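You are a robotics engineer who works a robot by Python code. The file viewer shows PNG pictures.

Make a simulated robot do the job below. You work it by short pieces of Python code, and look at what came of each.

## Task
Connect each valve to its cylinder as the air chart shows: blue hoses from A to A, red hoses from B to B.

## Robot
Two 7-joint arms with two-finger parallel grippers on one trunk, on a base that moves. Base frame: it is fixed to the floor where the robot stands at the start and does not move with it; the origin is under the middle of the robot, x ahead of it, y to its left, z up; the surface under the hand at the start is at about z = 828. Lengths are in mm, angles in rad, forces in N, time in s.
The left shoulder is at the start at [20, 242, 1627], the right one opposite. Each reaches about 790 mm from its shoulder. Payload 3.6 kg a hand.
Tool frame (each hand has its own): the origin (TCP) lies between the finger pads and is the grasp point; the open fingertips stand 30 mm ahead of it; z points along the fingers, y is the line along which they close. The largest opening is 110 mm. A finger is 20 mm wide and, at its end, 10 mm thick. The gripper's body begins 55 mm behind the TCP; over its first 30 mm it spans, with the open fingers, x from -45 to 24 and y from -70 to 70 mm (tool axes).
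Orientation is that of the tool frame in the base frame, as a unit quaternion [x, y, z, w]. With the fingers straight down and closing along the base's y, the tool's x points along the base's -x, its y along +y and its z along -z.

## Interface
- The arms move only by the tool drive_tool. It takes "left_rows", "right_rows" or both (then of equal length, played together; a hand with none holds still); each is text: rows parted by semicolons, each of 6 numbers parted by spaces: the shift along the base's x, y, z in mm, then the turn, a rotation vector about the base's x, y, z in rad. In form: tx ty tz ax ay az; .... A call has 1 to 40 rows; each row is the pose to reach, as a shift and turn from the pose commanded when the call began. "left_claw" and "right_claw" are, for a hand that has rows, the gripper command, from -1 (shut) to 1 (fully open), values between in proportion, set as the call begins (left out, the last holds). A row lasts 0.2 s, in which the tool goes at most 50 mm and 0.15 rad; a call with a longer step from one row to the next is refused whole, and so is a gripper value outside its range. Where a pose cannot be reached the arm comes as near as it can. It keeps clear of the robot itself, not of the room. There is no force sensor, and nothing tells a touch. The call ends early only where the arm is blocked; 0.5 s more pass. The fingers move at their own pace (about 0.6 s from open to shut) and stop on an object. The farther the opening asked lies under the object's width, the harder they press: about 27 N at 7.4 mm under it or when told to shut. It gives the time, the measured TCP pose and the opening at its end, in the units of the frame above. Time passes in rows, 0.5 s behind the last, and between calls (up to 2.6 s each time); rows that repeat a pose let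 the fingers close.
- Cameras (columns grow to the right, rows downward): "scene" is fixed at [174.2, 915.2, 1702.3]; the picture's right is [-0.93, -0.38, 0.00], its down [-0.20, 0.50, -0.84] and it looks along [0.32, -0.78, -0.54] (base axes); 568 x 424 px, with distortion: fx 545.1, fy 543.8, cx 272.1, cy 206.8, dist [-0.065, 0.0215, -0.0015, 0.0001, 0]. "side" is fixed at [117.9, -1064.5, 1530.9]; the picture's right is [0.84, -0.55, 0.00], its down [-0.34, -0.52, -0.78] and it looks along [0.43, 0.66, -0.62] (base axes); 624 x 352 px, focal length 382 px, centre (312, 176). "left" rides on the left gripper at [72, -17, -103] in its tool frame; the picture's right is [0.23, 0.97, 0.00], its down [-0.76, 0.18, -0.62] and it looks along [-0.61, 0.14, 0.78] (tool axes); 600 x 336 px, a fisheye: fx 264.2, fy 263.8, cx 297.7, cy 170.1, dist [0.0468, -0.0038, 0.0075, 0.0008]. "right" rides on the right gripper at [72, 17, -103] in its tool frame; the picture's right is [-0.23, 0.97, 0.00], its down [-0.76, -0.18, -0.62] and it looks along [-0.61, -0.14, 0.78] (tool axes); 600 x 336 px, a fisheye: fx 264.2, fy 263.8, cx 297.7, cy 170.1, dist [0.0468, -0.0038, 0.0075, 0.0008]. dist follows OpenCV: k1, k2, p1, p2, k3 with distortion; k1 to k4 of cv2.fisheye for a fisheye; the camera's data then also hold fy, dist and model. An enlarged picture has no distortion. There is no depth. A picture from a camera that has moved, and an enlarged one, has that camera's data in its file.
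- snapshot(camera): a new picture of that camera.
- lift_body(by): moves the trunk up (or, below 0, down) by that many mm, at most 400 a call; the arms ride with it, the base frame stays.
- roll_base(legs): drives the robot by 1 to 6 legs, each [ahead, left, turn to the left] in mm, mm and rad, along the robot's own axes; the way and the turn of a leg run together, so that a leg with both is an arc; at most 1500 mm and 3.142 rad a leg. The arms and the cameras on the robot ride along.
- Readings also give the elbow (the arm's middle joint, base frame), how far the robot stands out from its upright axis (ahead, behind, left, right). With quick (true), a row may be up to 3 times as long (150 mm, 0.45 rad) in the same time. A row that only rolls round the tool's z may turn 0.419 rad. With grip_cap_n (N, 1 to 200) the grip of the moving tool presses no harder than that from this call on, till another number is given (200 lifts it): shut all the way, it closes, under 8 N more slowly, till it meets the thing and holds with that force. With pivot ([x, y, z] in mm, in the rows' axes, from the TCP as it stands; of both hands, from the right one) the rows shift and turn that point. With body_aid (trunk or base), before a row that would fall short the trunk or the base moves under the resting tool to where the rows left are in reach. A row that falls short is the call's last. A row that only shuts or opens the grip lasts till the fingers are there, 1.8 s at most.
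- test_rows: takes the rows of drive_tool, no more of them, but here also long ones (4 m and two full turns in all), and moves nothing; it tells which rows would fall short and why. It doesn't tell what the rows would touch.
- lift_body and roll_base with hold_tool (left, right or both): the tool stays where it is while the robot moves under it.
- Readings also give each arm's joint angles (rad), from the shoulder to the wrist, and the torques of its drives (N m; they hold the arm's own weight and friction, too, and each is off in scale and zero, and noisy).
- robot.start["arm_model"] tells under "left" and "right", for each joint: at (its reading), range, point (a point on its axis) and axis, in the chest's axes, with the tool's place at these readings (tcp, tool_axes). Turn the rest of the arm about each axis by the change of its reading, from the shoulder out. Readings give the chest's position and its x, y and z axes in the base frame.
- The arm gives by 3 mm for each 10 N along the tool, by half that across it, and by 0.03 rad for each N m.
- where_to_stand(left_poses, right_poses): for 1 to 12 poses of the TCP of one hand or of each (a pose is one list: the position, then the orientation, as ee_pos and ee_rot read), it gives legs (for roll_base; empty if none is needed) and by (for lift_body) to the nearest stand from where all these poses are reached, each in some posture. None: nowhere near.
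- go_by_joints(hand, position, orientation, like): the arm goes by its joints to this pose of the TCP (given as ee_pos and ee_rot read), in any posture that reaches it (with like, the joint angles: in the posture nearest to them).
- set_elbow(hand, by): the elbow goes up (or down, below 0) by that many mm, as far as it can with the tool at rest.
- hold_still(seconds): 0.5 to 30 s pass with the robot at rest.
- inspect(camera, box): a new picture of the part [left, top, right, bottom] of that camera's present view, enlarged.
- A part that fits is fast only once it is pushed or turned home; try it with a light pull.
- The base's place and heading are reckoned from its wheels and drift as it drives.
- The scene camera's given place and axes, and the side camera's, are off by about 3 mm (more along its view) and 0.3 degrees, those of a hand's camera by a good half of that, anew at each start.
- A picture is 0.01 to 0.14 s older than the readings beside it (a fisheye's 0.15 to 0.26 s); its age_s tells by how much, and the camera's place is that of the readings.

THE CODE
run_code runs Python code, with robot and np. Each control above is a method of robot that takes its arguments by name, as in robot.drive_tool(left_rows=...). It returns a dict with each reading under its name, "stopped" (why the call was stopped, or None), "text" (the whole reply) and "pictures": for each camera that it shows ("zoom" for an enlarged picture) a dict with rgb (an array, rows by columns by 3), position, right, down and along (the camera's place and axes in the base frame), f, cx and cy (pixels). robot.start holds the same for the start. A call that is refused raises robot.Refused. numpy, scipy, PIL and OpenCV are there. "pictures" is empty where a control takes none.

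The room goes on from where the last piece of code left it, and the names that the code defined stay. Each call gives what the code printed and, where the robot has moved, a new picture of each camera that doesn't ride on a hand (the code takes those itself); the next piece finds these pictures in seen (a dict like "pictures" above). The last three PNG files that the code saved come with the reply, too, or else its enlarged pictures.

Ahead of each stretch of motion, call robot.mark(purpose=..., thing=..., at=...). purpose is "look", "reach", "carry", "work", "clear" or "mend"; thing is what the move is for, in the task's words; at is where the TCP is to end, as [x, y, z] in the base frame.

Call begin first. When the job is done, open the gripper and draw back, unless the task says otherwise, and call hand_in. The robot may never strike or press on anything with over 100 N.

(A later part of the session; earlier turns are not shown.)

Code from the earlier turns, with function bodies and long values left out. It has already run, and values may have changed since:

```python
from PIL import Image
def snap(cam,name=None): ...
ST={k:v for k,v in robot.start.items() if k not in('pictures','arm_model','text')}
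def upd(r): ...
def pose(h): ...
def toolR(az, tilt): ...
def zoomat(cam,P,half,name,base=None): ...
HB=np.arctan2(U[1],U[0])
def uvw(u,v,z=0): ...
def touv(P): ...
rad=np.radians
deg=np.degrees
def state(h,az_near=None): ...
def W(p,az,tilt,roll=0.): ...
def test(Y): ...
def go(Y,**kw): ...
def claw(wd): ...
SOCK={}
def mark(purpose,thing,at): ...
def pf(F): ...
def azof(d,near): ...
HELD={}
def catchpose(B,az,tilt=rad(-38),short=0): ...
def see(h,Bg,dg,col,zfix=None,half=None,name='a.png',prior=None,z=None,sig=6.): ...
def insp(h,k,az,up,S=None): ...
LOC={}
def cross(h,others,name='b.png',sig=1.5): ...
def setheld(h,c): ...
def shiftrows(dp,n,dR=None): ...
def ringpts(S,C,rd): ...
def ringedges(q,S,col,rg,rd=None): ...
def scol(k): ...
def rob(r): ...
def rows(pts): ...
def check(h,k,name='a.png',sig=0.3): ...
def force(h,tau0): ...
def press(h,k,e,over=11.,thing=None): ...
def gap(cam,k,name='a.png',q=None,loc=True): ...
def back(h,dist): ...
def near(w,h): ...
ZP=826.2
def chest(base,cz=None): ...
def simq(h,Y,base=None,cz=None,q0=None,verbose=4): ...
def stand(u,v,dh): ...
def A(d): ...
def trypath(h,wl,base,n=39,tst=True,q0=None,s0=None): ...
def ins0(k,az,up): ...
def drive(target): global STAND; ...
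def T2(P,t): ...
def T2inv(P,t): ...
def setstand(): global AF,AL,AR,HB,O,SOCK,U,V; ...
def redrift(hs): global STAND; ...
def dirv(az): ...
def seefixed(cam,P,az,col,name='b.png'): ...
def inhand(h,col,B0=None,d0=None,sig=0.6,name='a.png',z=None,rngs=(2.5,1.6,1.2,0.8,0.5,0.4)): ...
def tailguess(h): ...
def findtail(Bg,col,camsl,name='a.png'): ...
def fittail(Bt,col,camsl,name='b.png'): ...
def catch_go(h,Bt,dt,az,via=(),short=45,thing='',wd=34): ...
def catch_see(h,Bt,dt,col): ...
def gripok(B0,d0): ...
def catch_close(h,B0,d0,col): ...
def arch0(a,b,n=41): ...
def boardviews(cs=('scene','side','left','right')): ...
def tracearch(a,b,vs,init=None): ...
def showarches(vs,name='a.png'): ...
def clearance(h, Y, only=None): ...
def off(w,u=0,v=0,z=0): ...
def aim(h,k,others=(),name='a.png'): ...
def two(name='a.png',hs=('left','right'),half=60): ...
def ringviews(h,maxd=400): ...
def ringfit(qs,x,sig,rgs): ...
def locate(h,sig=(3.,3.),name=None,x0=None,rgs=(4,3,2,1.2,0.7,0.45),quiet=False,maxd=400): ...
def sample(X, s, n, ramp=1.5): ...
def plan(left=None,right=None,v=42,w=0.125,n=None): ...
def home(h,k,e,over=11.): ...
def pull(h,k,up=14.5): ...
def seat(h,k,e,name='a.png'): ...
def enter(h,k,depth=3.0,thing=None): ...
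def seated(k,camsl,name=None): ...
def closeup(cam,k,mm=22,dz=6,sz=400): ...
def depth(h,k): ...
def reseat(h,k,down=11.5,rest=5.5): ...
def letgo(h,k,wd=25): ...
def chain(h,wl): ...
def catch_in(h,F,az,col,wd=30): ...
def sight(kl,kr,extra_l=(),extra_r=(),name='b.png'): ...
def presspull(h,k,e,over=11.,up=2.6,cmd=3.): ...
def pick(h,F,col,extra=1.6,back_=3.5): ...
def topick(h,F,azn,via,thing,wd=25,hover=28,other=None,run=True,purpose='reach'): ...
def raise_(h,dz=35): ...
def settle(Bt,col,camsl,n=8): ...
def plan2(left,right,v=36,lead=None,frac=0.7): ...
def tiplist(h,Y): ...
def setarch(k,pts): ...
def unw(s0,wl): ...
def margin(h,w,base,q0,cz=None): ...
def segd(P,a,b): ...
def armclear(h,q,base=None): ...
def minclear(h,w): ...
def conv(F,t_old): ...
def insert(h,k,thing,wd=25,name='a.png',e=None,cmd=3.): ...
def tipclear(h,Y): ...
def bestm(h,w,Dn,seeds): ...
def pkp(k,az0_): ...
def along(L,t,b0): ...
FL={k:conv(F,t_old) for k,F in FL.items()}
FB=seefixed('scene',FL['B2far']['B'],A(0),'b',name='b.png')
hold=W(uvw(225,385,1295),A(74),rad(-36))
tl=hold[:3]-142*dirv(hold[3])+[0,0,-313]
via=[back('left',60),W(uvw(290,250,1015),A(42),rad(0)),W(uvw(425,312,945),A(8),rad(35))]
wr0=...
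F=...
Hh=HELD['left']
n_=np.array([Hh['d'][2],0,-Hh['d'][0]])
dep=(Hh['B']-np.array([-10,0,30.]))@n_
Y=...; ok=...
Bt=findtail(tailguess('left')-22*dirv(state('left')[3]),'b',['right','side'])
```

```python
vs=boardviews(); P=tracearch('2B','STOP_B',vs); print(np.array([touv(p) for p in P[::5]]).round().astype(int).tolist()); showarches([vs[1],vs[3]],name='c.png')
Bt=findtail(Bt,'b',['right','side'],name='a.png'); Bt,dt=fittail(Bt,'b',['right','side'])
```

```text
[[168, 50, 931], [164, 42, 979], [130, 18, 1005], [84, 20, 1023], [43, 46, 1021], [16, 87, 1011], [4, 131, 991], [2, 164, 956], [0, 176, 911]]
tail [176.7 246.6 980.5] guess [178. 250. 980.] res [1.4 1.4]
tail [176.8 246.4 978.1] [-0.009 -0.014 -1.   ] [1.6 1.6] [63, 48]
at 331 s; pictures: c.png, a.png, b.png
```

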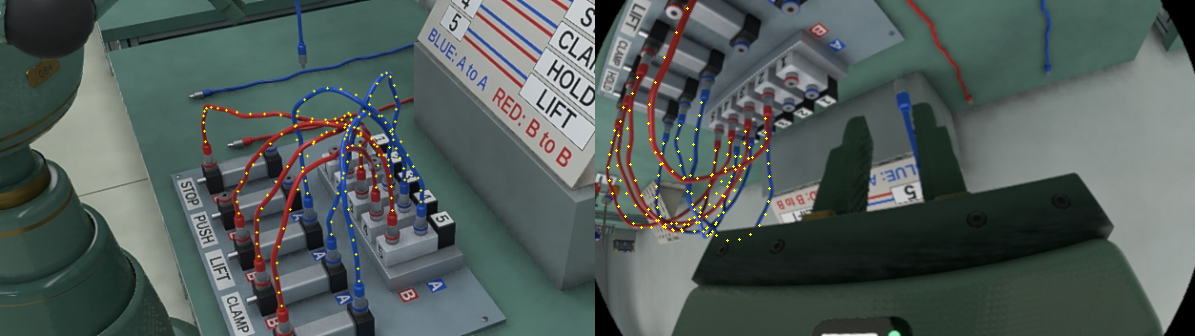

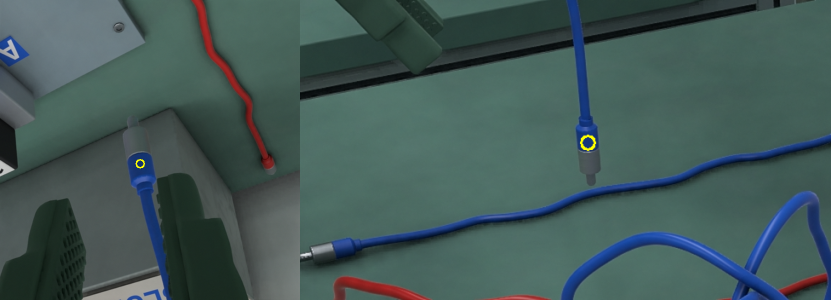

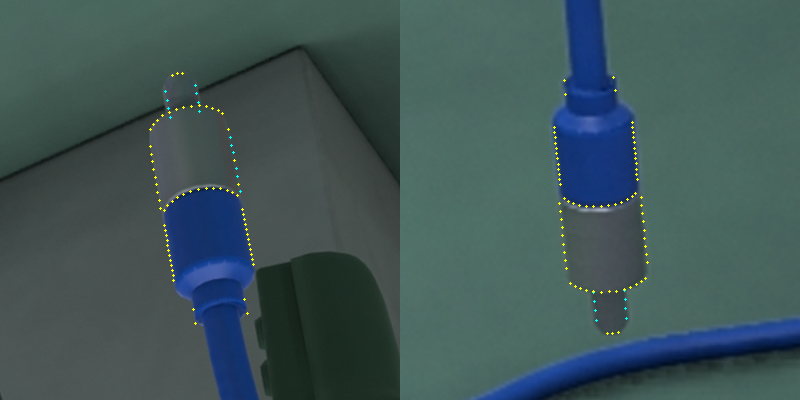

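```python
dt=np.array([0,0,-1.])
if catch_go('right',Bt+[0,0,-0.5]-1.0*dirv(A(162)),dt,A(162),short=45,thing='free plug of the blue hose for valve 2',wd=38):
    F=see('right',Bt,dt,'b',sig=5,name='b.png'); p,R=pose('right'); B0=R.T@(F['B']-p); d0=R.T@F['d']; print(touv(F['B']),'before closing',B0.round(2),d0,deg(np.arctan2(d0[0],d0[2])).round(1))
    if F['qual'][0]>40 and gripok(B0,d0) and abs(B0[1])<5:
        catch_close('right',B0,d0,'b'); gripok(HELD['right']['B'],HELD['right']['d'])
```

```text
B [ 532.72 -114.59  977.03] d [-0.026 -0.004 -1.   ] sd [0.27 0.18 0.16 0.18 0.07] q [63] {}
[181.314 246.734 977.025] before closing [-2.18 -0.18 25.72] [ 0.631 -0.014  0.776] 39.1
front corner over shoulder 4.0, axis inside the pad 8.8
width 12.2
right in hand B [-0.83 -0.29 25.78] angle 39.3 tip [14.85 -0.35 44.94] q [24] sd [0.45 0.29 0.28 0.17 0.07]
front corner over shoulder 4.9, axis inside the pad 9.8
at 333 s; pictures: scene, side, b.png, a.png
```

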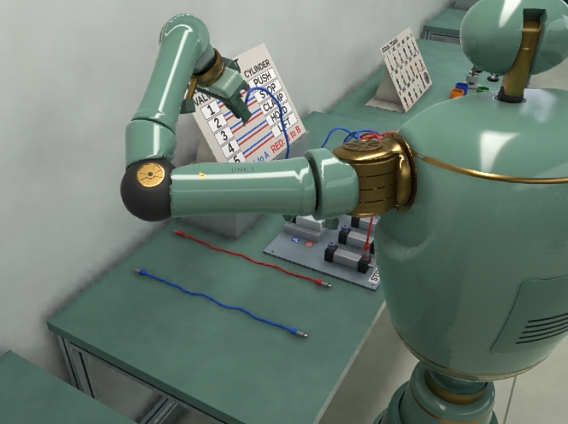

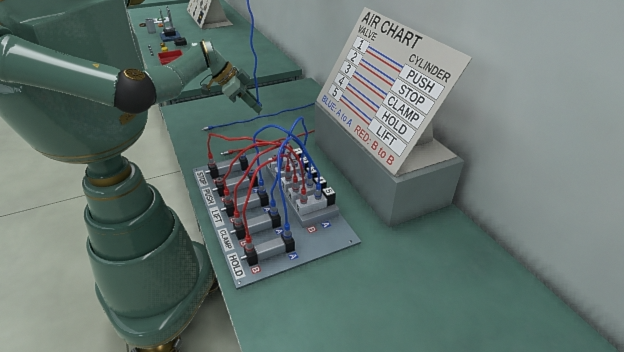

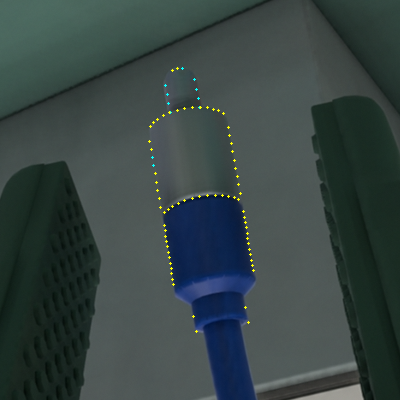

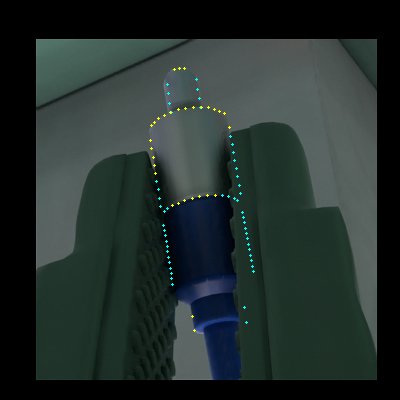

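```python
inhand('left','b',sig=1.5,name=None); inhand('left','b',sig=1.5,name='a.png'); p,R=pose('left'); zoomat('scene',p+R@HELD['left']['B'],47,'b')
for al,ar in ((60,130),(62,134)):
    hl=insp('left','2A',A(al),8); hr=insp('right','STOP_A',A(ar),8)
    wl=chain('left',[W(uvw(262,275,1150),A(68),hl[4]),off(hl,45,85,72),off(hl,11,20,20),hl])
    m=off(hr,36,36,36); m[3]=A(ar+14)
    wr=chain('right',[m,hr])
    Y=plan2(wl,wr,v=36,lead='right'); t=test(Y); print(len(Y['left']),t); print(minclear('left',Y['left']),minclear('right',Y['right']))
    o=simq('left',Y['left'],verbose=2); o2=simq('right',Y['right'],verbose=1)
    Y2={h:np.r_[Y[h],Y[h][-1:]+[0,0,-30,0,0,0]] for h in Y}; print(test(Y2))
```

```text
left in hand B [-4.37  0.01 29.12] angle 45.5 tip [13.3  -0.09 46.45] q [29] sd [0.17 0.52 0.3  0.06 0.2 ]
left in hand B [-4.47  0.02 29.34] angle 45.8 tip [13.26 -0.11 46.6 ] q [29] sd [0.17 0.51 0.3  0.06 0.2 ]
16 every row is in reach
15 23
  0 [ 1.39  1.49 -0.81  1.96  2.69 -1.82  0.04] err 0.0 elbow uvz [ 155.  720. 1301.]
  7 [ 1.07  1.06 -1.    1.63  2.28 -1.31 -0.56] err 0.0 elbow uvz [ 200.  612. 1213.]
  15 [ 1.01  0.46 -1.09  1.04  2.05 -1.15 -0.83] err 0.0 elbow uvz [ 168.  446. 1134.]
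  max err 0.0 min elbow bend 1.04 max |j5,j6,j7| [2.69 1.82 0.83]
  0 [ 1.2  -0.29 -1.65  1.35  0.99 -1.6   1.82] err 0.1 elbow uvz [-144.   77. 1169.]
  15 [ 0.99 -0.17 -1.68  1.45  0.96 -2.06  2.48] err 0.0 elbow uvz [-186.   66. 1109.]
  max err 0.1 min elbow bend 1.35 max |j5,j6,j7| [0.99 2.06 2.48]
every row is in reach
16 every row is in reach
15 18
  0 [ 1.39  1.49 -0.81  1.96  2.69 -1.82  0.04] err 0.0 elbow uvz [ 156.  720. 1301.]
  7 [ 1.07  1.07 -1.    1.64  2.27 -1.29 -0.54] err 0.0 elbow uvz [ 200.  614. 1214.]
  15 [ 1.01  0.48 -1.09  1.08  2.01 -1.11 -0.79] err 0.0 elbow uvz [ 169.  452. 1133.]
  max err 0.0 min elbow bend 1.08 max |j5,j6,j7| [2.69 1.82 0.79]
  0 [ 1.2  -0.28 -1.65  1.35  0.98 -1.6   1.82] err 0.1 elbow uvz [-145.   76. 1168.]
  15 [ 1.01 -0.14 -1.69  1.5   0.94 -2.    2.42] err 0.0 elbow uvz [-189.   56. 1110.]
  max err 0.1 min elbow bend 1.35 max |j5,j6,j7| [0.98 2.   2.42]
every row is in reach
at 333 s; pictures: scene, side, a.png, b.png
```

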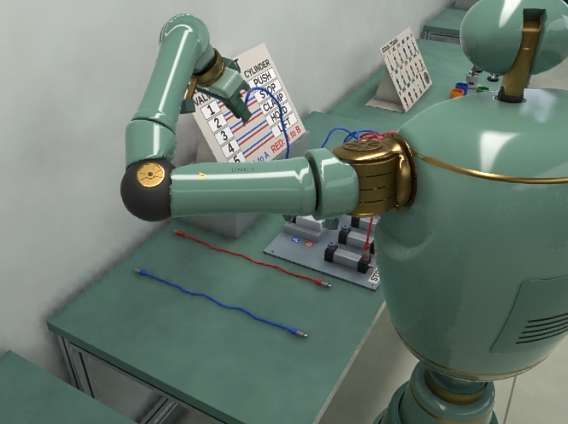

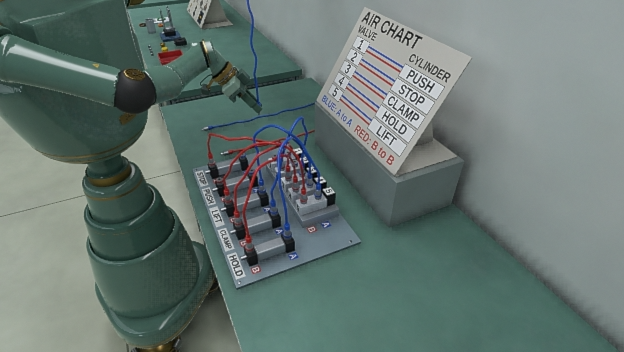

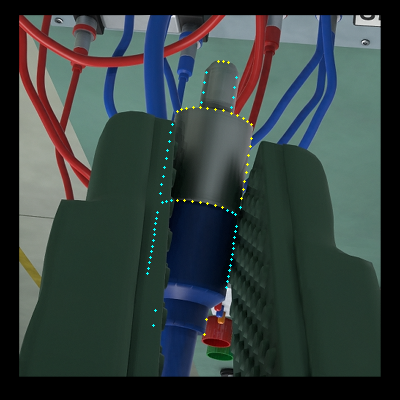

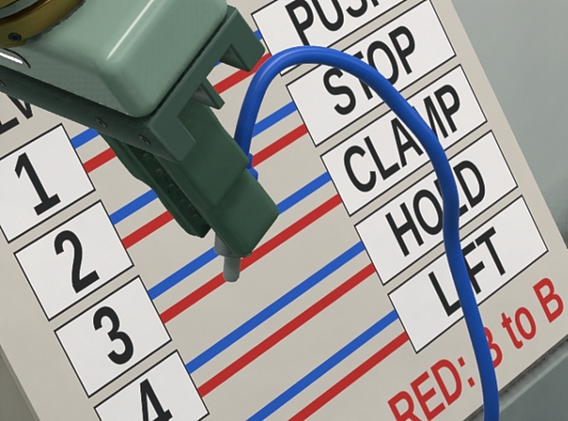

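```python
locate('left',sig=(4,4),rgs=(5,3,2,1.2,0.7,0.45),maxd=560,name=None)
c=cross('left',['scene'],name='b.png')
```

```text
left NO SOCKETS SEEN
left ['scene'] B [-4.38 -0.   29.16] angle 45.7 tip [13.33 -0.14 46.45] q [29, 6] sd [0.08 0.25 0.15 0.06 0.14]
at 333 s; pictures: b.png
```

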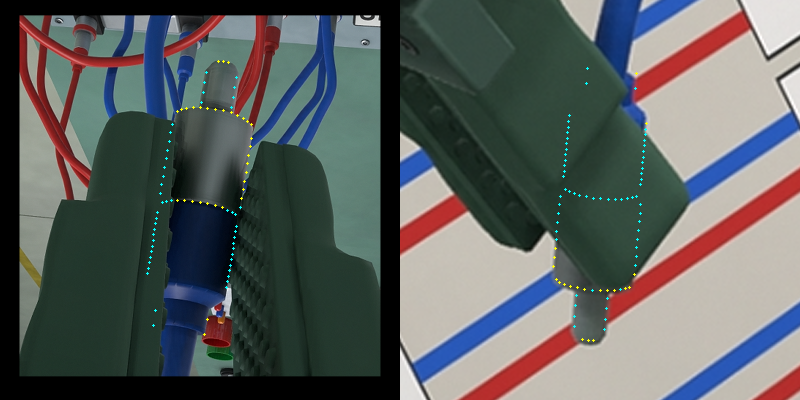

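```python
setheld('left',c); al,ar=61,131
hl=insp('left','2A',A(al),8); hr=insp('right','STOP_A',A(ar),8)
wl=chain('left',[W(uvw(262,275,1150),A(68),hl[4]),off(hl,45,85,72),off(hl,11,20,20),hl])
m=off(hr,36,36,36); m[3]=A(ar+14); wr=chain('right',[m,hr])
Y=plan2(wl,wr,v=36,lead='right'); t=test(Y); print(len(Y['left']),t)
print([(int(np.linalg.norm((a-b)[:2])),int(a[2]-b[2])) for a,b in zip(Y['left'],Y['right'])])
if t.startswith('every'):
    mark('carry','blue hose from valve 2 A to STOP A',hl); go(Y)
    for h in('left','right'): locate(h,sig=(5,6),rgs=(6,4,3,2,1.2,0.7,0.45))
    sight('2A','STOP_A',extra_l=(),extra_r=('side',)); two(); print(ST['left_joint angles'],ST['right_joint angles'])
```

```text
16 every row is in reach
[(145, 291), (142, 271), (143, 250), (146, 229), (152, 209), (158, 190), (166, 171), (174, 153), (181, 135), (184, 114), (186, 89), (183, 68), (179, 49), (179, 29), (181, 19), (182, 17)]
left rings {'1A': 23, '1B': 22, '2A': 23, '2B': 23, '3A': 23, 'PUSH_A': 23, '3B': 18, '4A': 16, 'LIFT_A': 23} top 0.85 corr [ 0.4 -0.8 -1.6  0.  -3.3 -1.3] sd [0.04 0.04 0.04]
right rings {'STOP_B': 22, 'STOP_A': 23, 'PUSH_B': 14, 'PUSH_A': 23, '1A': 11, 'LIFT_B': 23, 'LIFT_A': 23, 'CLAMP_B': 10, 'CLAMP_A': 23} top 0.65 corr [-2.8 -0.4 -1.6 -1.1  1.1  0.8] sd [0.04 0.04 0.03]
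left in hand B [-4.39  0.02 28.93] angle 45.3 tip [13.2  -0.03 46.35] q [28] sd [0.27 0.45 0.18 0.07 0.19]
left ['right'] B [-4.37  0.01 28.89] angle 45.2 tip [13.19 -0.03 46.33] q [29, 0] sd [0.36 0.63 0.25 0.08 0.25]
  keeping own view
left 2A tip-socket xyz [0.18 0.39 7.43] toward camera 0.42 sideways 0.09 lean deg [-0.4 -0.7]
right in hand B [-0.43 -0.32 25.02] angle 39.3 tip [15.24 -0.42 44.18] q [20] sd [0.25 0.48 0.26 0.13 0.13]
right ['left', 'side'] B [-0.41 -0.3  24.88] angle 38.7 tip [15.06 -0.45 44.2 ] q [19, 19, 18] sd [0.05 0.05 0.04 0.08 0.06]
right STOP_A tip-socket xyz [-2.74  0.89  8.06] toward camera 2.24 sideways 1.82 lean deg [ 0.2 -0.7]
[0.993, 0.466, -1.059, 1.058, 2.009, -1.143, -0.812] [1.0, -0.154, -1.686, 1.471, 0.956, -2.042, 2.468]
at 346 s; pictures: scene, side, b.png, a.png
```

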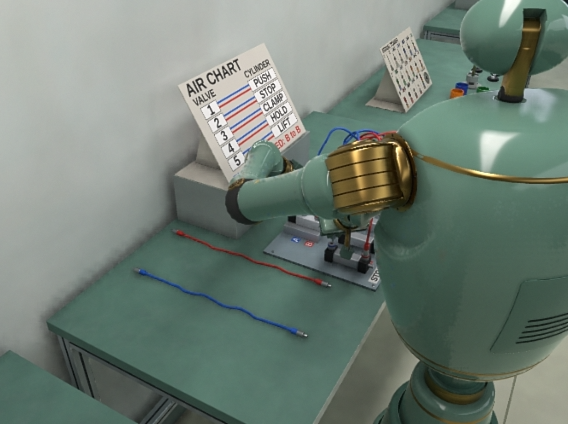

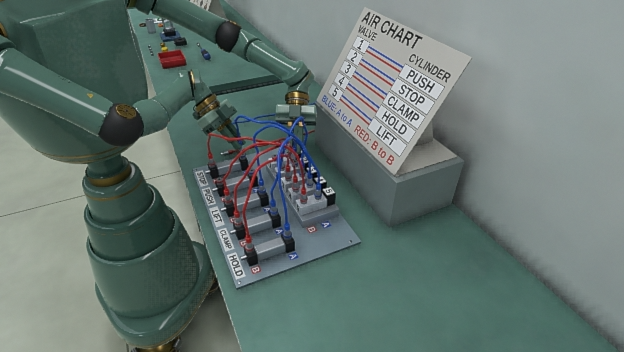

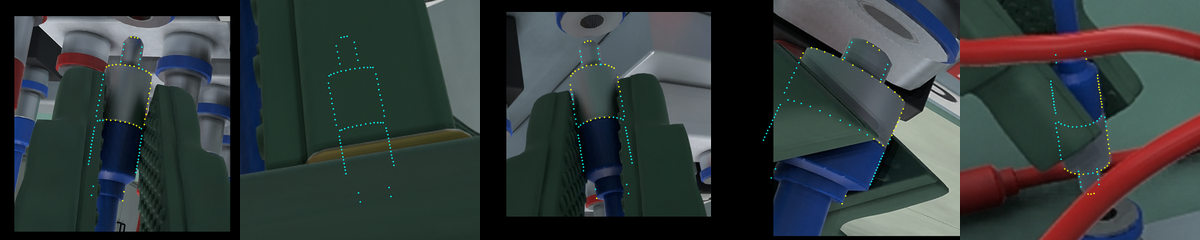

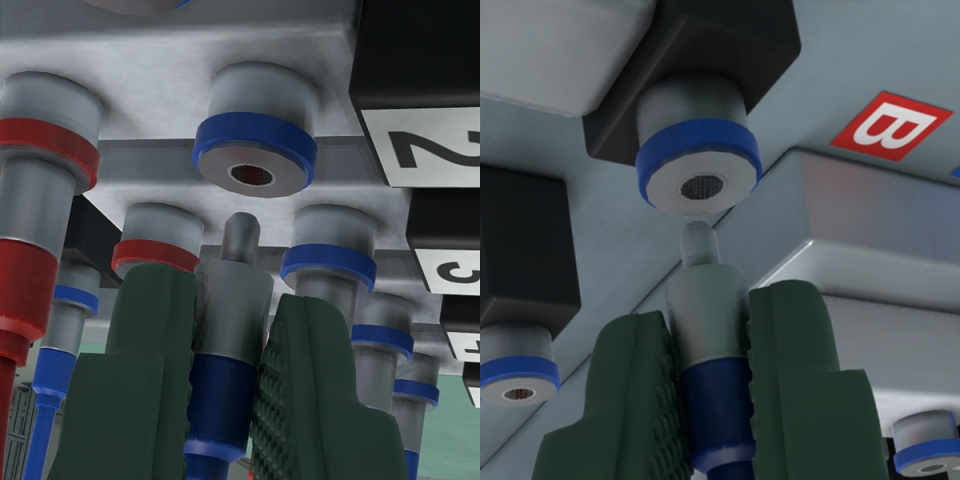

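```python
ok=insert('right','STOP_A','blue hose plug into STOP A')
```

```text
right STOP_A tip-socket xyz [-2.74  0.89  8.06] toward camera 2.24 sideways 1.82 lean deg [ 0.2 -0.7]
right STOP_A tip-socket xyz [-0.22  0.14 -2.01] toward camera 0.24 sideways 0.10 lean deg [ 0.2 -0.7]
force [ 1.5 -0.9 -4. ]
right rings {'STOP_B': 22, 'STOP_A': 23, 'PUSH_B': 13, 'PUSH_A': 13, '1A': 14, 'LIFT_B': 23, 'LIFT_A': 23, 'CLAMP_B': 10, 'CLAMP_A': 23} top 0.48 corr [ 0.  -0.6 -2.2 -2.2  0.8  0.2] sd [0.04 0.03 0.04]
right STOP_A gap -0.24 q [13] sd 0.04
   by hand -0.23 force [ 1.9 -1.6  7.2]
right STOP_A gap -0.27 q [13] sd 0.04
   by hand -0.19 force [-2.9 -0.2  1.8]
right rings {'STOP_B': 22, 'STOP_A': 23, 'PUSH_B': 12, '2B': 12, 'LIFT_B': 23, 'LIFT_A': 17, '3B': 13, '3A': 6, 'CLAMP_B': 10} top 0.37 corr [-0.7 -0.6 -2.3 -1.4  3.4 -1.1] sd [0.04 0.04 0.04]
right STOP_A gap -0.23 q [9] sd 0.04
STOP_A FAST
at 350 s; pictures: scene, side, a.png
```

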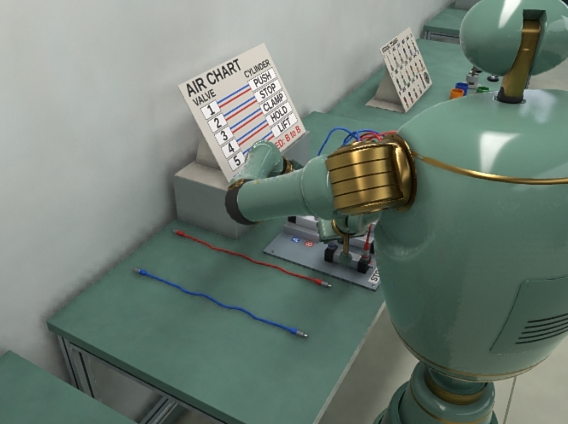

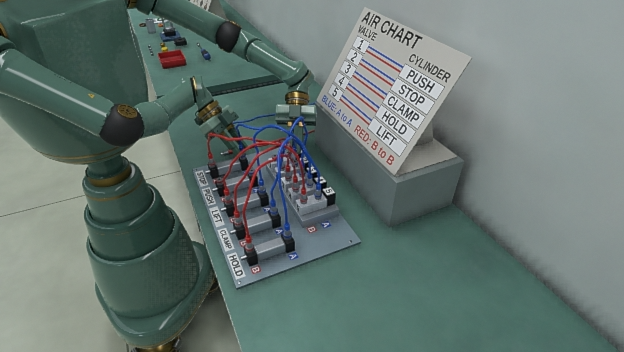

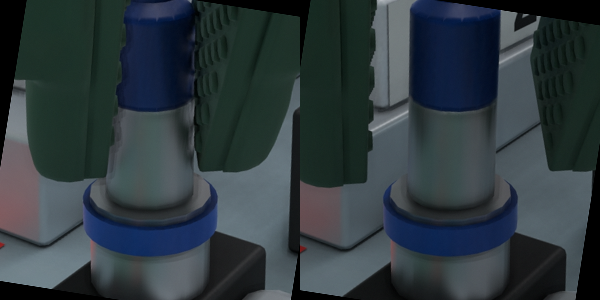

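```python
H0=dict(HELD['left']); locate('left',x0=LOC['left']); locate('right',x0=LOC['right'],quiet=True); inhand('left','b',sig=1.0,name=None); m=dict(HELD['left']); c=cross('left',['right'],name='b.png'); print(H0['tip'],c['tip'])
if max(c['F']['qual'][1:])>=15 and np.linalg.norm(c['tip']-m['tip'])<1.2: setheld('left',c)
else: HELD['left']['tip']=HELD['left']['tip']+[0.04,0,-0.25]; HELD['left']['B']=HELD['left']['B']+[0.1,0,-0.3]
if np.linalg.norm(HELD['left']['tip']-H0['tip'])<1.3 and gripok(HELD['left']['B'],HELD['left']['d']) is not None: ok=insert('left','2A','blue hose plug into valve 2 A')
```

```text
left rings {'1A': 23, '1B': 22, '2A': 23, '2B': 23, '3A': 22, 'PUSH_A': 23, '3B': 19, '4A': 15, 'LIFT_A': 23} top 0.77 corr [-0.5 -0.2 -2.2  0.2 -3.4 -1.3] sd [0.04 0.04 0.04]
right rings {'STOP_B': 22, 'STOP_A': 23, 'PUSH_B': 12, '2B': 12, 'LIFT_B': 23, 'LIFT_A': 17, '3B': 13, '3A': 6, 'CLAMP_B': 10} top 0.42 corr [-0.7 -0.6 -2.3 -1.4  3.4 -1.1] sd [0.04 0.04 0.04]
left in hand B [-4.31  0.01 28.77] angle 45.2 tip [13.24 -0.03 46.22] q [27] sd [0.27 0.45 0.18 0.07 0.19]
left ['right'] B [-4.31 -0.01 28.76] angle 45.2 tip [13.24 -0.04 46.21] q [28, 0] sd [0.36 0.62 0.25 0.08 0.24]
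[13.198 -0.028 46.351] [13.241 -0.038 46.209]
front corner over shoulder 3.8, axis inside the pad 5.2
left 2A tip-socket xyz [0.43 0.72 7.6 ] toward camera 0.84 sideways 0.08 lean deg [-0.5 -0.8]
left 2A tip-socket xyz [-0.01  0.12 -1.73] toward camera 0.10 sideways 0.08 lean deg [-0.5 -0.8]
force [-0.1 -1.8 -3.2]
left 2A gap -0.10 q [11] sd 0.04
   by hand -0.35 force [1.4 0.3 7.9]
left 2A gap 0.06 q [10] sd 0.05
   by hand -0.24 force [0.1 1.3 3.9]
left 2A gap 0.02 q [29] sd 0.04
2A FAST
at 355 s; pictures: scene, side, b.png, a.png
```

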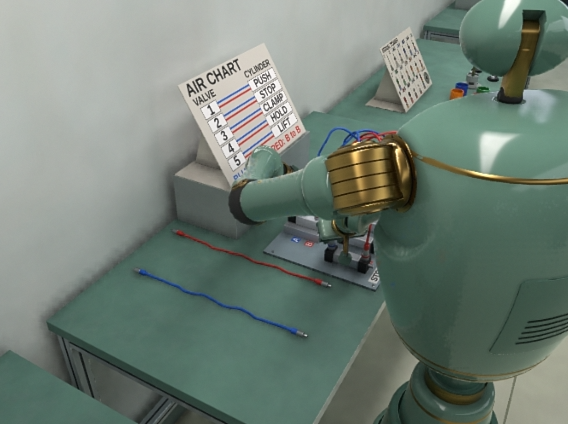

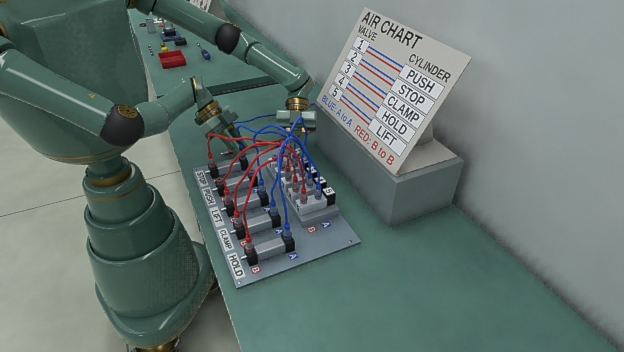

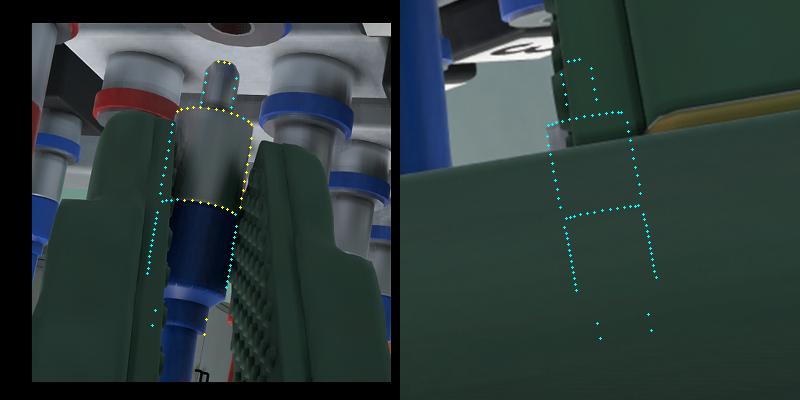

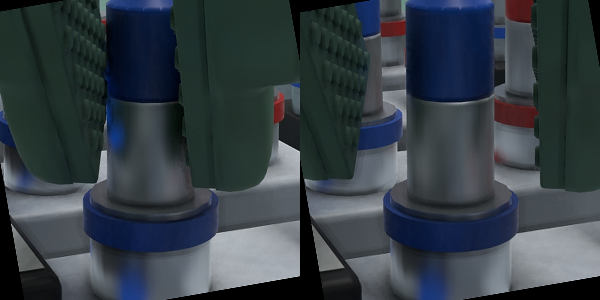

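```python
FB=seefixed('scene',FL['B1far']['B'],A(0),'b',name='b.png')
vs=boardviews()
for k in (('2B','STOP_B'),('2A','STOP_A')):
    P=tracearch(*k,vs); print(np.array([touv(p) for p in P[::5]]).round().astype(int).tolist())
showarches([vs[1],vs[2]])
via=[back('left',60),W(uvw(295,270,1020),A(42),rad(-5)),W(uvw(405,435,950),A(8),rad(35))]
for nm,wr0 in (('a',[back('right',50),W(uvw(65,245,1040),A(145),rad(-30)),W(uvw(70,240,1130),A(165),rad(-36))]),('b',[back('right',50),W(uvw(70,240,1040),A(145),rad(-30)),W(uvw(60,180,1160),A(180),rad(-36))])):
    wr0=chain('right',wr0); Y=plan(right=wr0); print(nm,clearance('right',Y['right'][1:])); topick('left',FB,A(0),via,'blue hose for valve 1',other=dict(right=wr0),run=False)
```

```text
scene [487.2 459.3 826.2] az 0.2 [53]
[[168, 50, 931], [158, 39, 977], [127, 15, 1007], [83, 20, 1023], [44, 50, 1018], [20, 91, 1009], [7, 134, 990], [0, 166, 955], [0, 176, 910]]
[[208, 50, 931], [208, 57, 981], [207, 36, 1024], [166, 19, 1031], [127, 46, 1019], [103, 88, 1008], [88, 133, 994], [87, 166, 959], [92, 176, 911]]
a {'4B-HOLD_B': '244(row 0,fing) end 299', '3A-CLAMP_A': '224(row 0,fing) end 255', '3B-CLAMP_B': '200(row 0,fing) end 254', '5B-LIFT_B': '181(row 0,fing) end 268', '4A-HOLD_A': '264(row 0,fing) end 297', '5A-LIFT_A': '172(row 0,fing) end 216', '2B-STOP_B': '42(row 0,body) end 148', '2A-STOP_A': '16(row 0,fing) end 130'}
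21 every row is in reach {'4B-HOLD_B': '205(row 0,fing) end 486', '3A-CLAMP_A': '137(row 0,fing) end 427', '3B-CLAMP_B': '162(row 0,fing) end 437', '5B-LIFT_B': '248(row 0,fing) end 514', '4A-HOLD_A': '187(row 0,fing) end 476', '5A-LIFT_A': '201(row 0,fing) end 463', '2B-STOP_B': '121(row 0,fing) end 384', '2A-STOP_A': '88(row 0,fing) end 320'}
b {'4B-HOLD_B': '245(row 0,fing) end 254', '3A-CLAMP_A': '218(row 10,fing) end 218', '3B-CLAMP_B': '201(row 0,fing) end 220', '5B-LIFT_B': '182(row 0,fing) end 223', '4A-HOLD_A': '254(row 10,fing) end 254', '5A-LIFT_A': '173(row 0,fing) end 175', '2B-STOP_B': '43(row 0,body) end 142', '2A-STOP_A': '16(row 0,fing) end 133'}
21 every row is in reach {'4B-HOLD_B': '205(row 0,fing) end 486', '3A-CLAMP_A': '137(row 0,fing) end 427', '3B-CLAMP_B': '162(row 0,fing) end 437', '5B-LIFT_B': '248(row 0,fing) end 514', '4A-HOLD_A': '187(row 0,fing) end 476', '5A-LIFT_A': '201(row 0,fing) end 463', '2B-STOP_B': '121(row 0,fing) end 384', '2A-STOP_A': '88(row 0,fing) end 320'}
at 355 s; pictures: scene, side, b.png, a.png
```

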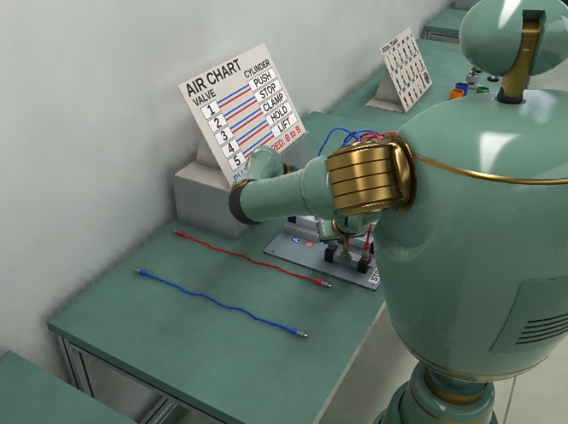

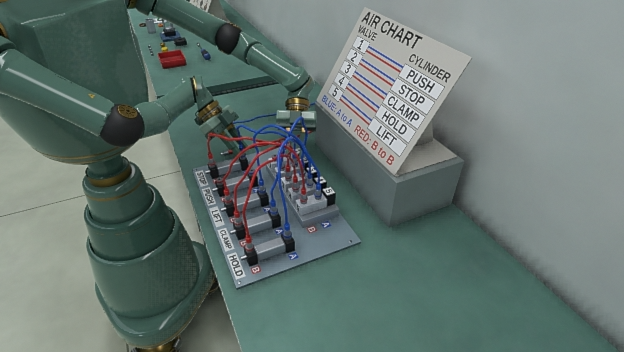

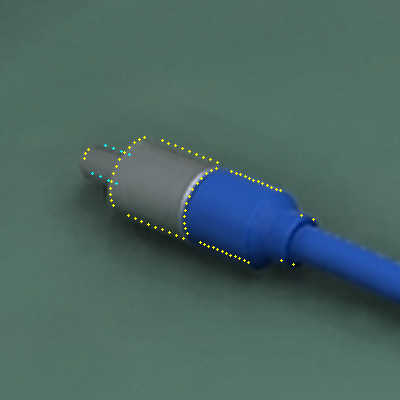

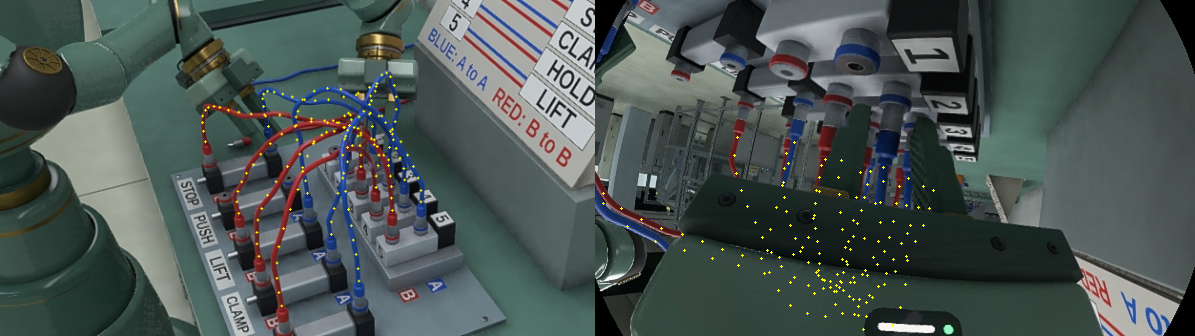

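```python
wr0=chain('right',[back('right',50),W(uvw(68,240,1030),A(148),rad(-32)),W(uvw(75,240,1085),A(178),rad(-36))])
Y=plan(right=wr0); print(minclear('right',Y['right'][1:]))
ok=topick('left',FB,A(0),via,'blue hose for valve 1',other=dict(right=wr0))
if ok:
    F=see('left',FB['B'],FB['d'],'b',zfix=ZP,sig=3.); print(touv(F['B']),deg(azof(F['d'],A(0))-HB))
```

```text
17
21 every row is in reach {'4B-HOLD_B': '205(row 0,fing) end 486', '3A-CLAMP_A': '137(row 0,fing) end 427', '3B-CLAMP_B': '162(row 0,fing) end 437', '5B-LIFT_B': '248(row 0,fing) end 514', '4A-HOLD_A': '187(row 0,fing) end 476', '5A-LIFT_A': '201(row 0,fing) end 463', '2B-STOP_B': '121(row 0,fing) end 384', '2A-STOP_A': '88(row 0,fing) end 320'}
B [867.74  51.2  824.16] d [ 0.993 -0.121  0.017] sd [0.17 0.07 0.44 0.16 0.14] q [72] {}
[489.356 458.471 824.156] 1.24439499812995
at 359 s; pictures: scene, side, a.png
```

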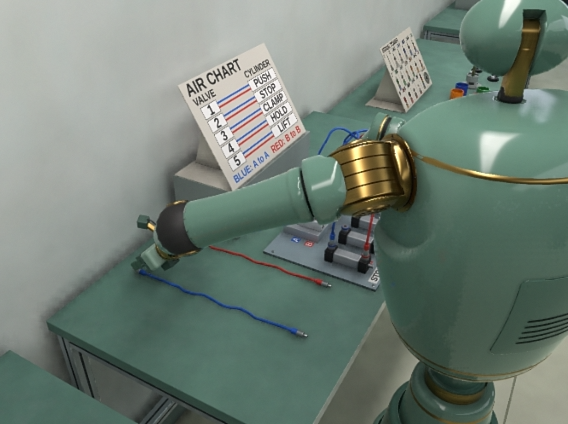

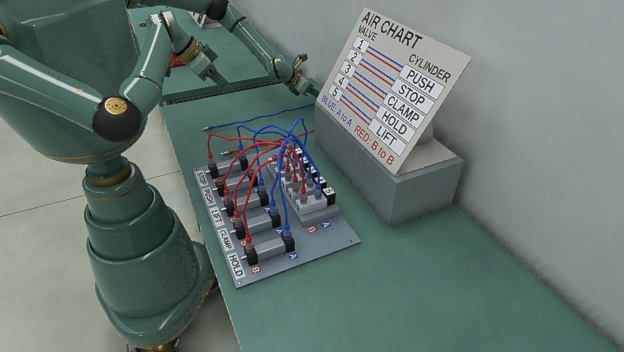

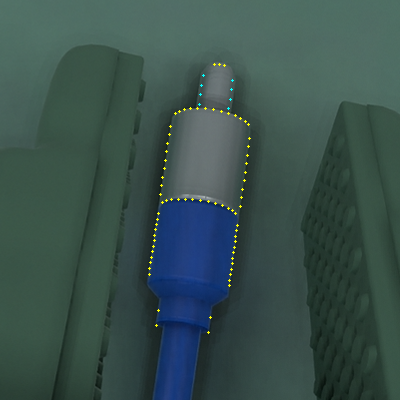

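```python
F2=pick('left',F,'b',extra=1.1,back_=3.2)
Hh=HELD['left']; n_=np.array([Hh['d'][2],0,-Hh['d'][0]]); dep=(Hh['B']-np.array([-10,0,30.]))@n_
if 11.3<ST['left_grip_width']<13 and dep>3.6:
    mark('carry','blue hose for valve 1',hold); ok=raise_('left'); print(ok)
    wl=chain('left',[W(uvw(415,455,1005),A(14),rad(27)),W(uvw(315,425,1155),A(48),rad(-8)),hold])
    Y=plan(left=wl,v=40); print(len(Y['left']),test(Y)); o=simq('left',Y['left'])
```

```text
touch force [ 2.7 -0.7 -5.3] corner z 819.5 asked 816.6
expected [-3.81  2.64 30.08] width 11.7
left in hand B [-3.98 -0.1  29.  ] angle 41.1 tip [12.27 -0.41 47.66] q [42] sd [0.22 0.1  0.5  0.13 0.12]
front corner over shoulder 5.1, axis inside the pad 5.2
width 11.7
left in hand B [-4.13 -0.02 29.32] angle 41.7 tip [12.33 -0.2  47.8 ] q [33] sd [0.24 0.1  0.53 0.15 0.12]
front corner over shoulder 5.1, axis inside the pad 4.8
True
19 every row is in reach
  0 [ 0.88  1.13 -1.43  1.39  0.54 -0.99 -1.09] err 0.0 elbow uvz [ 180.  644. 1186.]
  4 [ 1.16  1.3  -1.32  1.68  1.45 -1.57 -1.19] err 0.0 elbow uvz [ 183.  673. 1248.]
  9 [ 1.42  1.33 -1.26  1.7   2.22 -2.06 -0.65] err 0.0 elbow uvz [ 185.  676. 1279.]
  13 [ 1.58  1.42 -1.2   1.8   2.62 -2.08 -0.23] err 0.0 elbow uvz [ 170.  700. 1299.]
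  18 [ 1.7   1.51 -1.1   1.97  2.71 -1.83  0.06] err 0.0 elbow uvz [ 152.  724. 1309.]
  max err 0.1 min elbow bend 1.39 max |j5,j6,j7| [2.71 2.11 1.23]
at 362 s; pictures: scene, side, a.png
```

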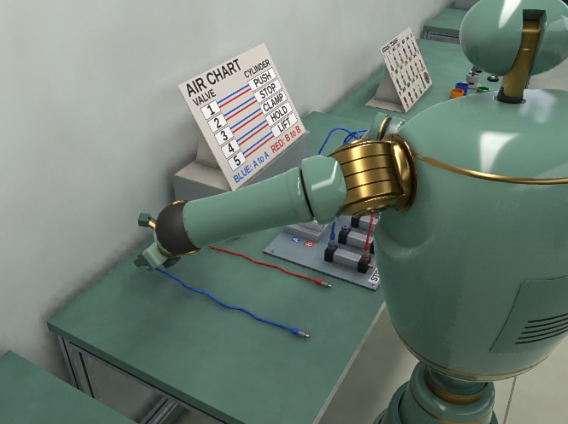

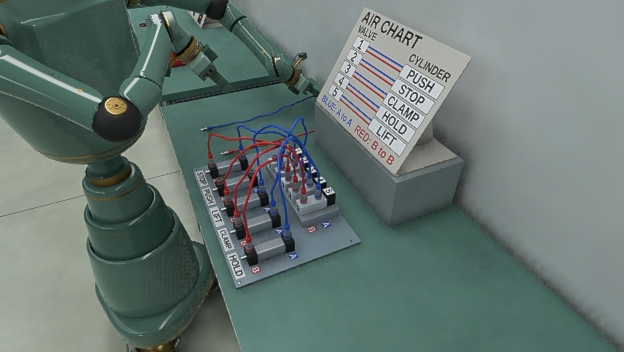

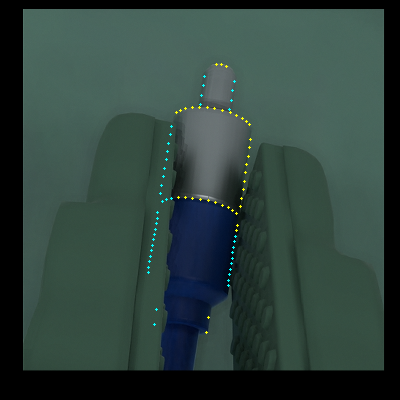

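```python
Y=plan(left=wl,v=38,w=0.115); go(Y); print(ST['left_grip_width']); upd(robot.hold_still(seconds=1.5)); inhand('left','b',sig=1.5,name=None); gripok(HELD['left']['B'],HELD['left']['d'])
Bt=findtail(tailguess('left')-22*dirv(state('left')[3]),'b',['right','side'])
Image.fromarray(np.hstack([np.asarray(snap(h)['rgb']).astype(np.uint8) for h in('left','right')])).save('b.png')
```

```text
11.7
left in hand B [-3.84  0.04 28.83] angle 42.6 tip [12.92 -0.07 47.04] q [28] sd [0.17 0.53 0.31 0.06 0.19]
front corner over shoulder 4.8, axis inside the pad 5.3
tail [182.5 252.9 978. ] guess [185. 243. 981.] res [1.4 1.4]
at 372 s; pictures: scene, side, a.png, b.png
```

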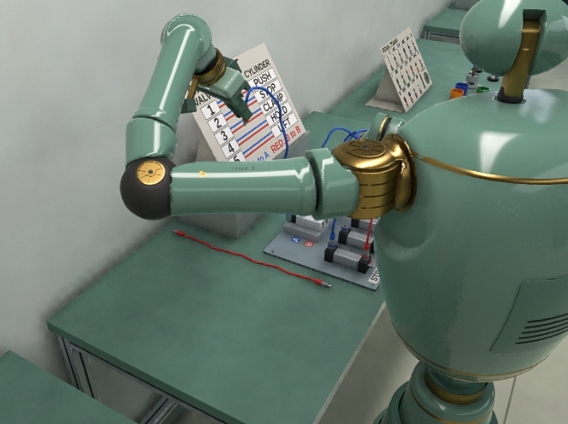

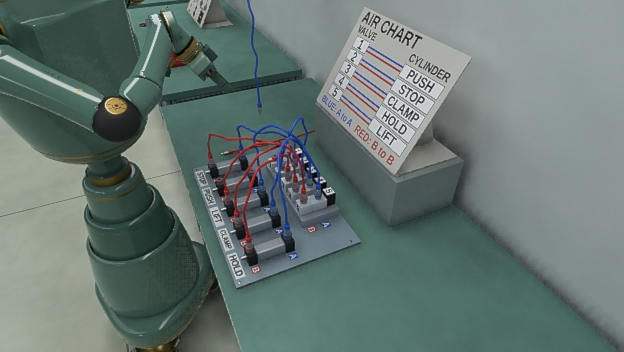

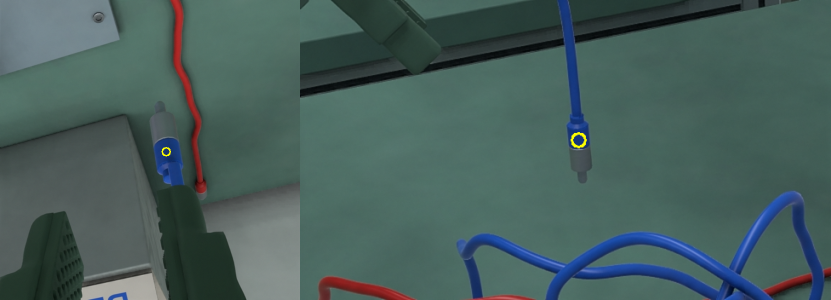

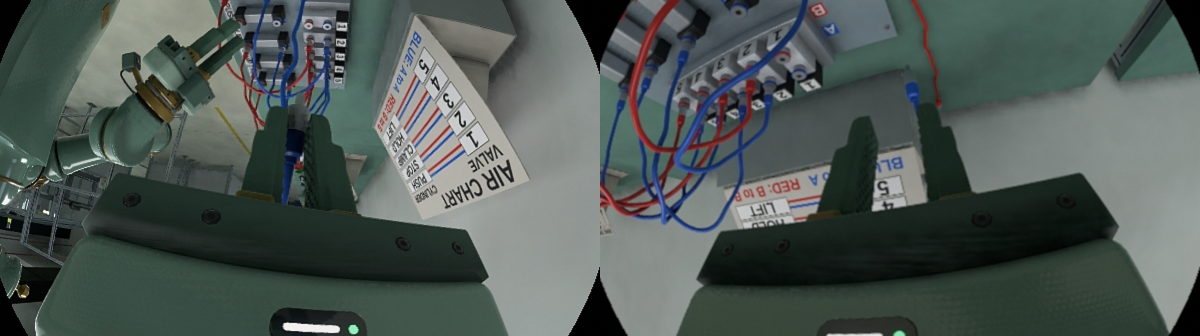

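```python
locate('right',sig=(4,4),rgs=(5,3,2,1.2,0.7,0.45),maxd=420)
vs=boardviews()
for k in (('2B','STOP_B'),('2A','STOP_A'),('5A','LIFT_A'),('5B','LIFT_B')):
    P=tracearch(*k,vs); print(np.array([touv(p) for p in P[::4]]).round().astype(int).tolist())
showarches([vs[1],vs[3]],name='c.png')
Bt=findtail(Bt,'b',['right','side'],name='a.png'); Bt,dt=fittail(Bt,'b',['right','side'])
for tl_ in (38,48,56):
  for a in (175,185,195):
    th=rad(tl_); B=np.array([0.6,0,25.]); tip=B+24.75*np.array([np.sin(th),0,np.cos(th)])
    w=W(SOCK['PUSH_A']+[0,0,4]-toolR(A(a),-th)@tip,A(a),-th); c=clearance('right',w); m,q=margin('right',w,ST['robot x, y, heading'],np.array([1.3,0.49,-1.93,1.88,0.69,-0.95,1.42]))
    print(tl_,a,round(m,2),{k:v.split(' end')[0].replace('row 0,','') for k,v in c.items() if k[0] in '25'})
```

```text
right rings {'PUSH_A': 22, '1B': 14, '1A': 23, '2B': 12, 'LIFT_A': 23, '2A': 22, '3B': 13} top 0.79 corr [ 1.  -1.2 -2.3 -3.4  1.2  1.3] sd [0.14 0.17 0.1 ]
[[168, 50, 931], [166, 45, 970], [145, 28, 995], [112, 16, 1013], [75, 24, 1024], [43, 47, 1020], [23, 80, 1011], [10, 116, 999], [3, 148, 978], [1, 169, 947], [0, 176, 910]]
[[208, 50, 931], [201, 42, 969], [179, 28, 1000], [147, 19, 1023], [111, 26, 1035], [84, 54, 1035], [74, 89, 1022], [75, 123, 1004], [82, 154, 979], [89, 173, 947], [92, 176, 910]]
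[[208, -100, 931], [204, -100, 971], [192, -97, 1009], [175, -88, 1043], [156, -66, 1068], [133, -36, 1077], [106, -12, 1066], [89, 4, 1035], [88, 8, 994], [91, 3, 953], [92, 0, 911]]
[[167, -100, 930], [164, -100, 968], [158, -109, 1007], [146, -106, 1042], [123, -85, 1063], [89, -66, 1064], [53, -55, 1050], [28, -41, 1022], [12, -25, 988], [2, -9, 952], [0, 0, 911]]
tail [179.2 244.2 981.3] guess [183. 253. 978.] res [0.3 0.3]
tail [179.3 244.4 978.6] [-0.008 -0.019 -1.   ] [0.1 0.1] [65, 48]
38 175 0.73 {'5B-LIFT_B': '47(body)', '5A-LIFT_A': '40(body)', '2B-STOP_B': '-10(wrist)', '2A-STOP_A': '0(motor)'}
38 185 0.76 {'5B-LIFT_B': '39(body)', '5A-LIFT_A': '29(body)', '2B-STOP_B': '-10(wrist)', '2A-STOP_A': '4(motor)'}
38 195 0.79 {'5B-LIFT_B': '30(body)', '5A-LIFT_A': '21(body)', '2B-STOP_B': '-10(wrist)', '2A-STOP_A': '8(motor)'}
48 175 0.77 {'5B-LIFT_B': '42(body)', '5A-LIFT_A': '51(body)', '2B-STOP_B': '-8(wrist)', '2A-STOP_A': '14(motor)'}
48 185 0.8 {'5B-LIFT_B': '31(body)', '5A-LIFT_A': '39(body)', '2B-STOP_B': '-6(motor)', '2A-STOP_A': '19(motor)'}
48 195 0.85 {'5B-LIFT_B': '19(body)', '5A-LIFT_A': '28(body)', '2B-STOP_B': '-6(motor)', '2A-STOP_A': '23(motor)'}
56 175 0.77 {'5B-LIFT_B': '40(body)', '5A-LIFT_A': '60(fing)', '2B-STOP_B': '-7(motor)', '2A-STOP_A': '26(motor)'}
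56 185 0.8 {'5B-LIFT_B': '26(body)', '5A-LIFT_A': '48(body)', '2B-STOP_B': '-6(motor)', '2A-STOP_A': '32(motor)'}
56 195 0.86 {'5B-LIFT_B': '11(body)', '5A-LIFT_A': '35(body)', '2B-STOP_B': '-1(motor)', '2A-STOP_A': '36(motor)'}
at 372 s; pictures: c.png, a.png, b.png
```

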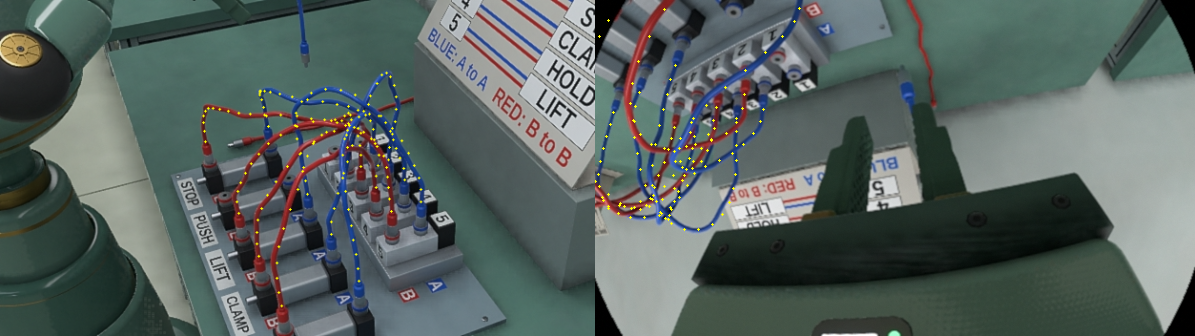

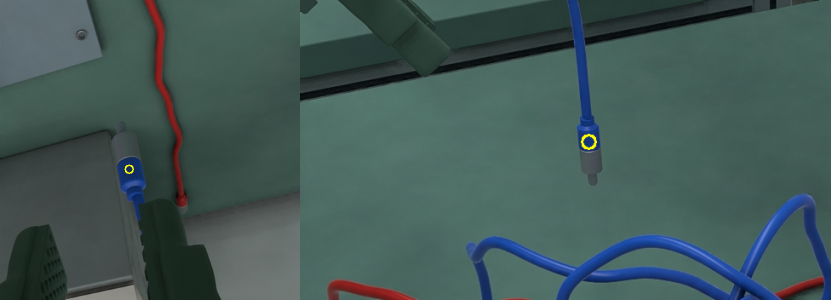

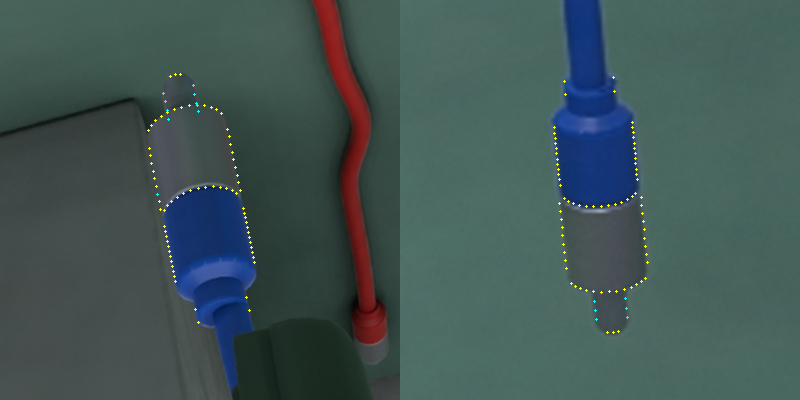

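```python
def catch2(h,Bt,az,col,thing,tilt=rad(-45),Bg=np.array([1.4,0,24.6]),short=45,wd=38):
    def cp(B,s): return near(W(B-toolR(az,tilt)@Bg+s*dirv(az),az,tilt),h)
    Y=plan(**{h:[cp(Bt+[0,0,5],short),cp(Bt,0)]},v=38); t=test(Y); print(t,minclear(h,Y[h]))
    if not t.startswith('every'): return False
    mark('reach',thing,Y[h][-1]); go(Y,**{h+'_claw':claw(wd)})
    F=see(h,Bt,[0,0,-1.],col,sig=5,name='b.png'); p,R=pose(h); B0=R.T@(F['B']-p); d0=R.T@F['d']; print(touv(F['B']),'before closing',B0.round(2),d0,deg(np.arctan2(d0[0],d0[2])).round(1))
    globals().update(CB0=B0,Cd0=d0,CF=F)
    if F['qual'][0]>40 and gripok(B0,d0) and abs(B0[1])<6:
        catch_close(h,B0,d0,col); gripok(HELD[h]['B'],HELD[h]['d']); return True
    return False
catch2('right',Bt+[0,2.0,0],A(182),'b','free plug of the blue hose for valve 1',wd=40)
```

```text
every row is in reach 52
B [ 535.67 -113.83  976.42] d [-0.036 -0.003 -0.999] sd [0.33 0.08 0.13 0.2  0.06] q [70] {}
[184.123 247.91  976.419] before closing [-0.91 -0.6  29.08] [ 0.733 -0.012  0.68 ] 47.2
front corner over shoulder 6.4, axis inside the pad 6.9
width 12.0
right in hand B [ 0.44 -0.29 29.09] angle 47.5 tip [18.68 -0.39 45.82] q [36] sd [0.48 0.11 0.2  0.19 0.06]
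front corner over shoulder 7.3, axis inside the pad 7.7
at 374 s; pictures: scene, side, b.png, a.png
```

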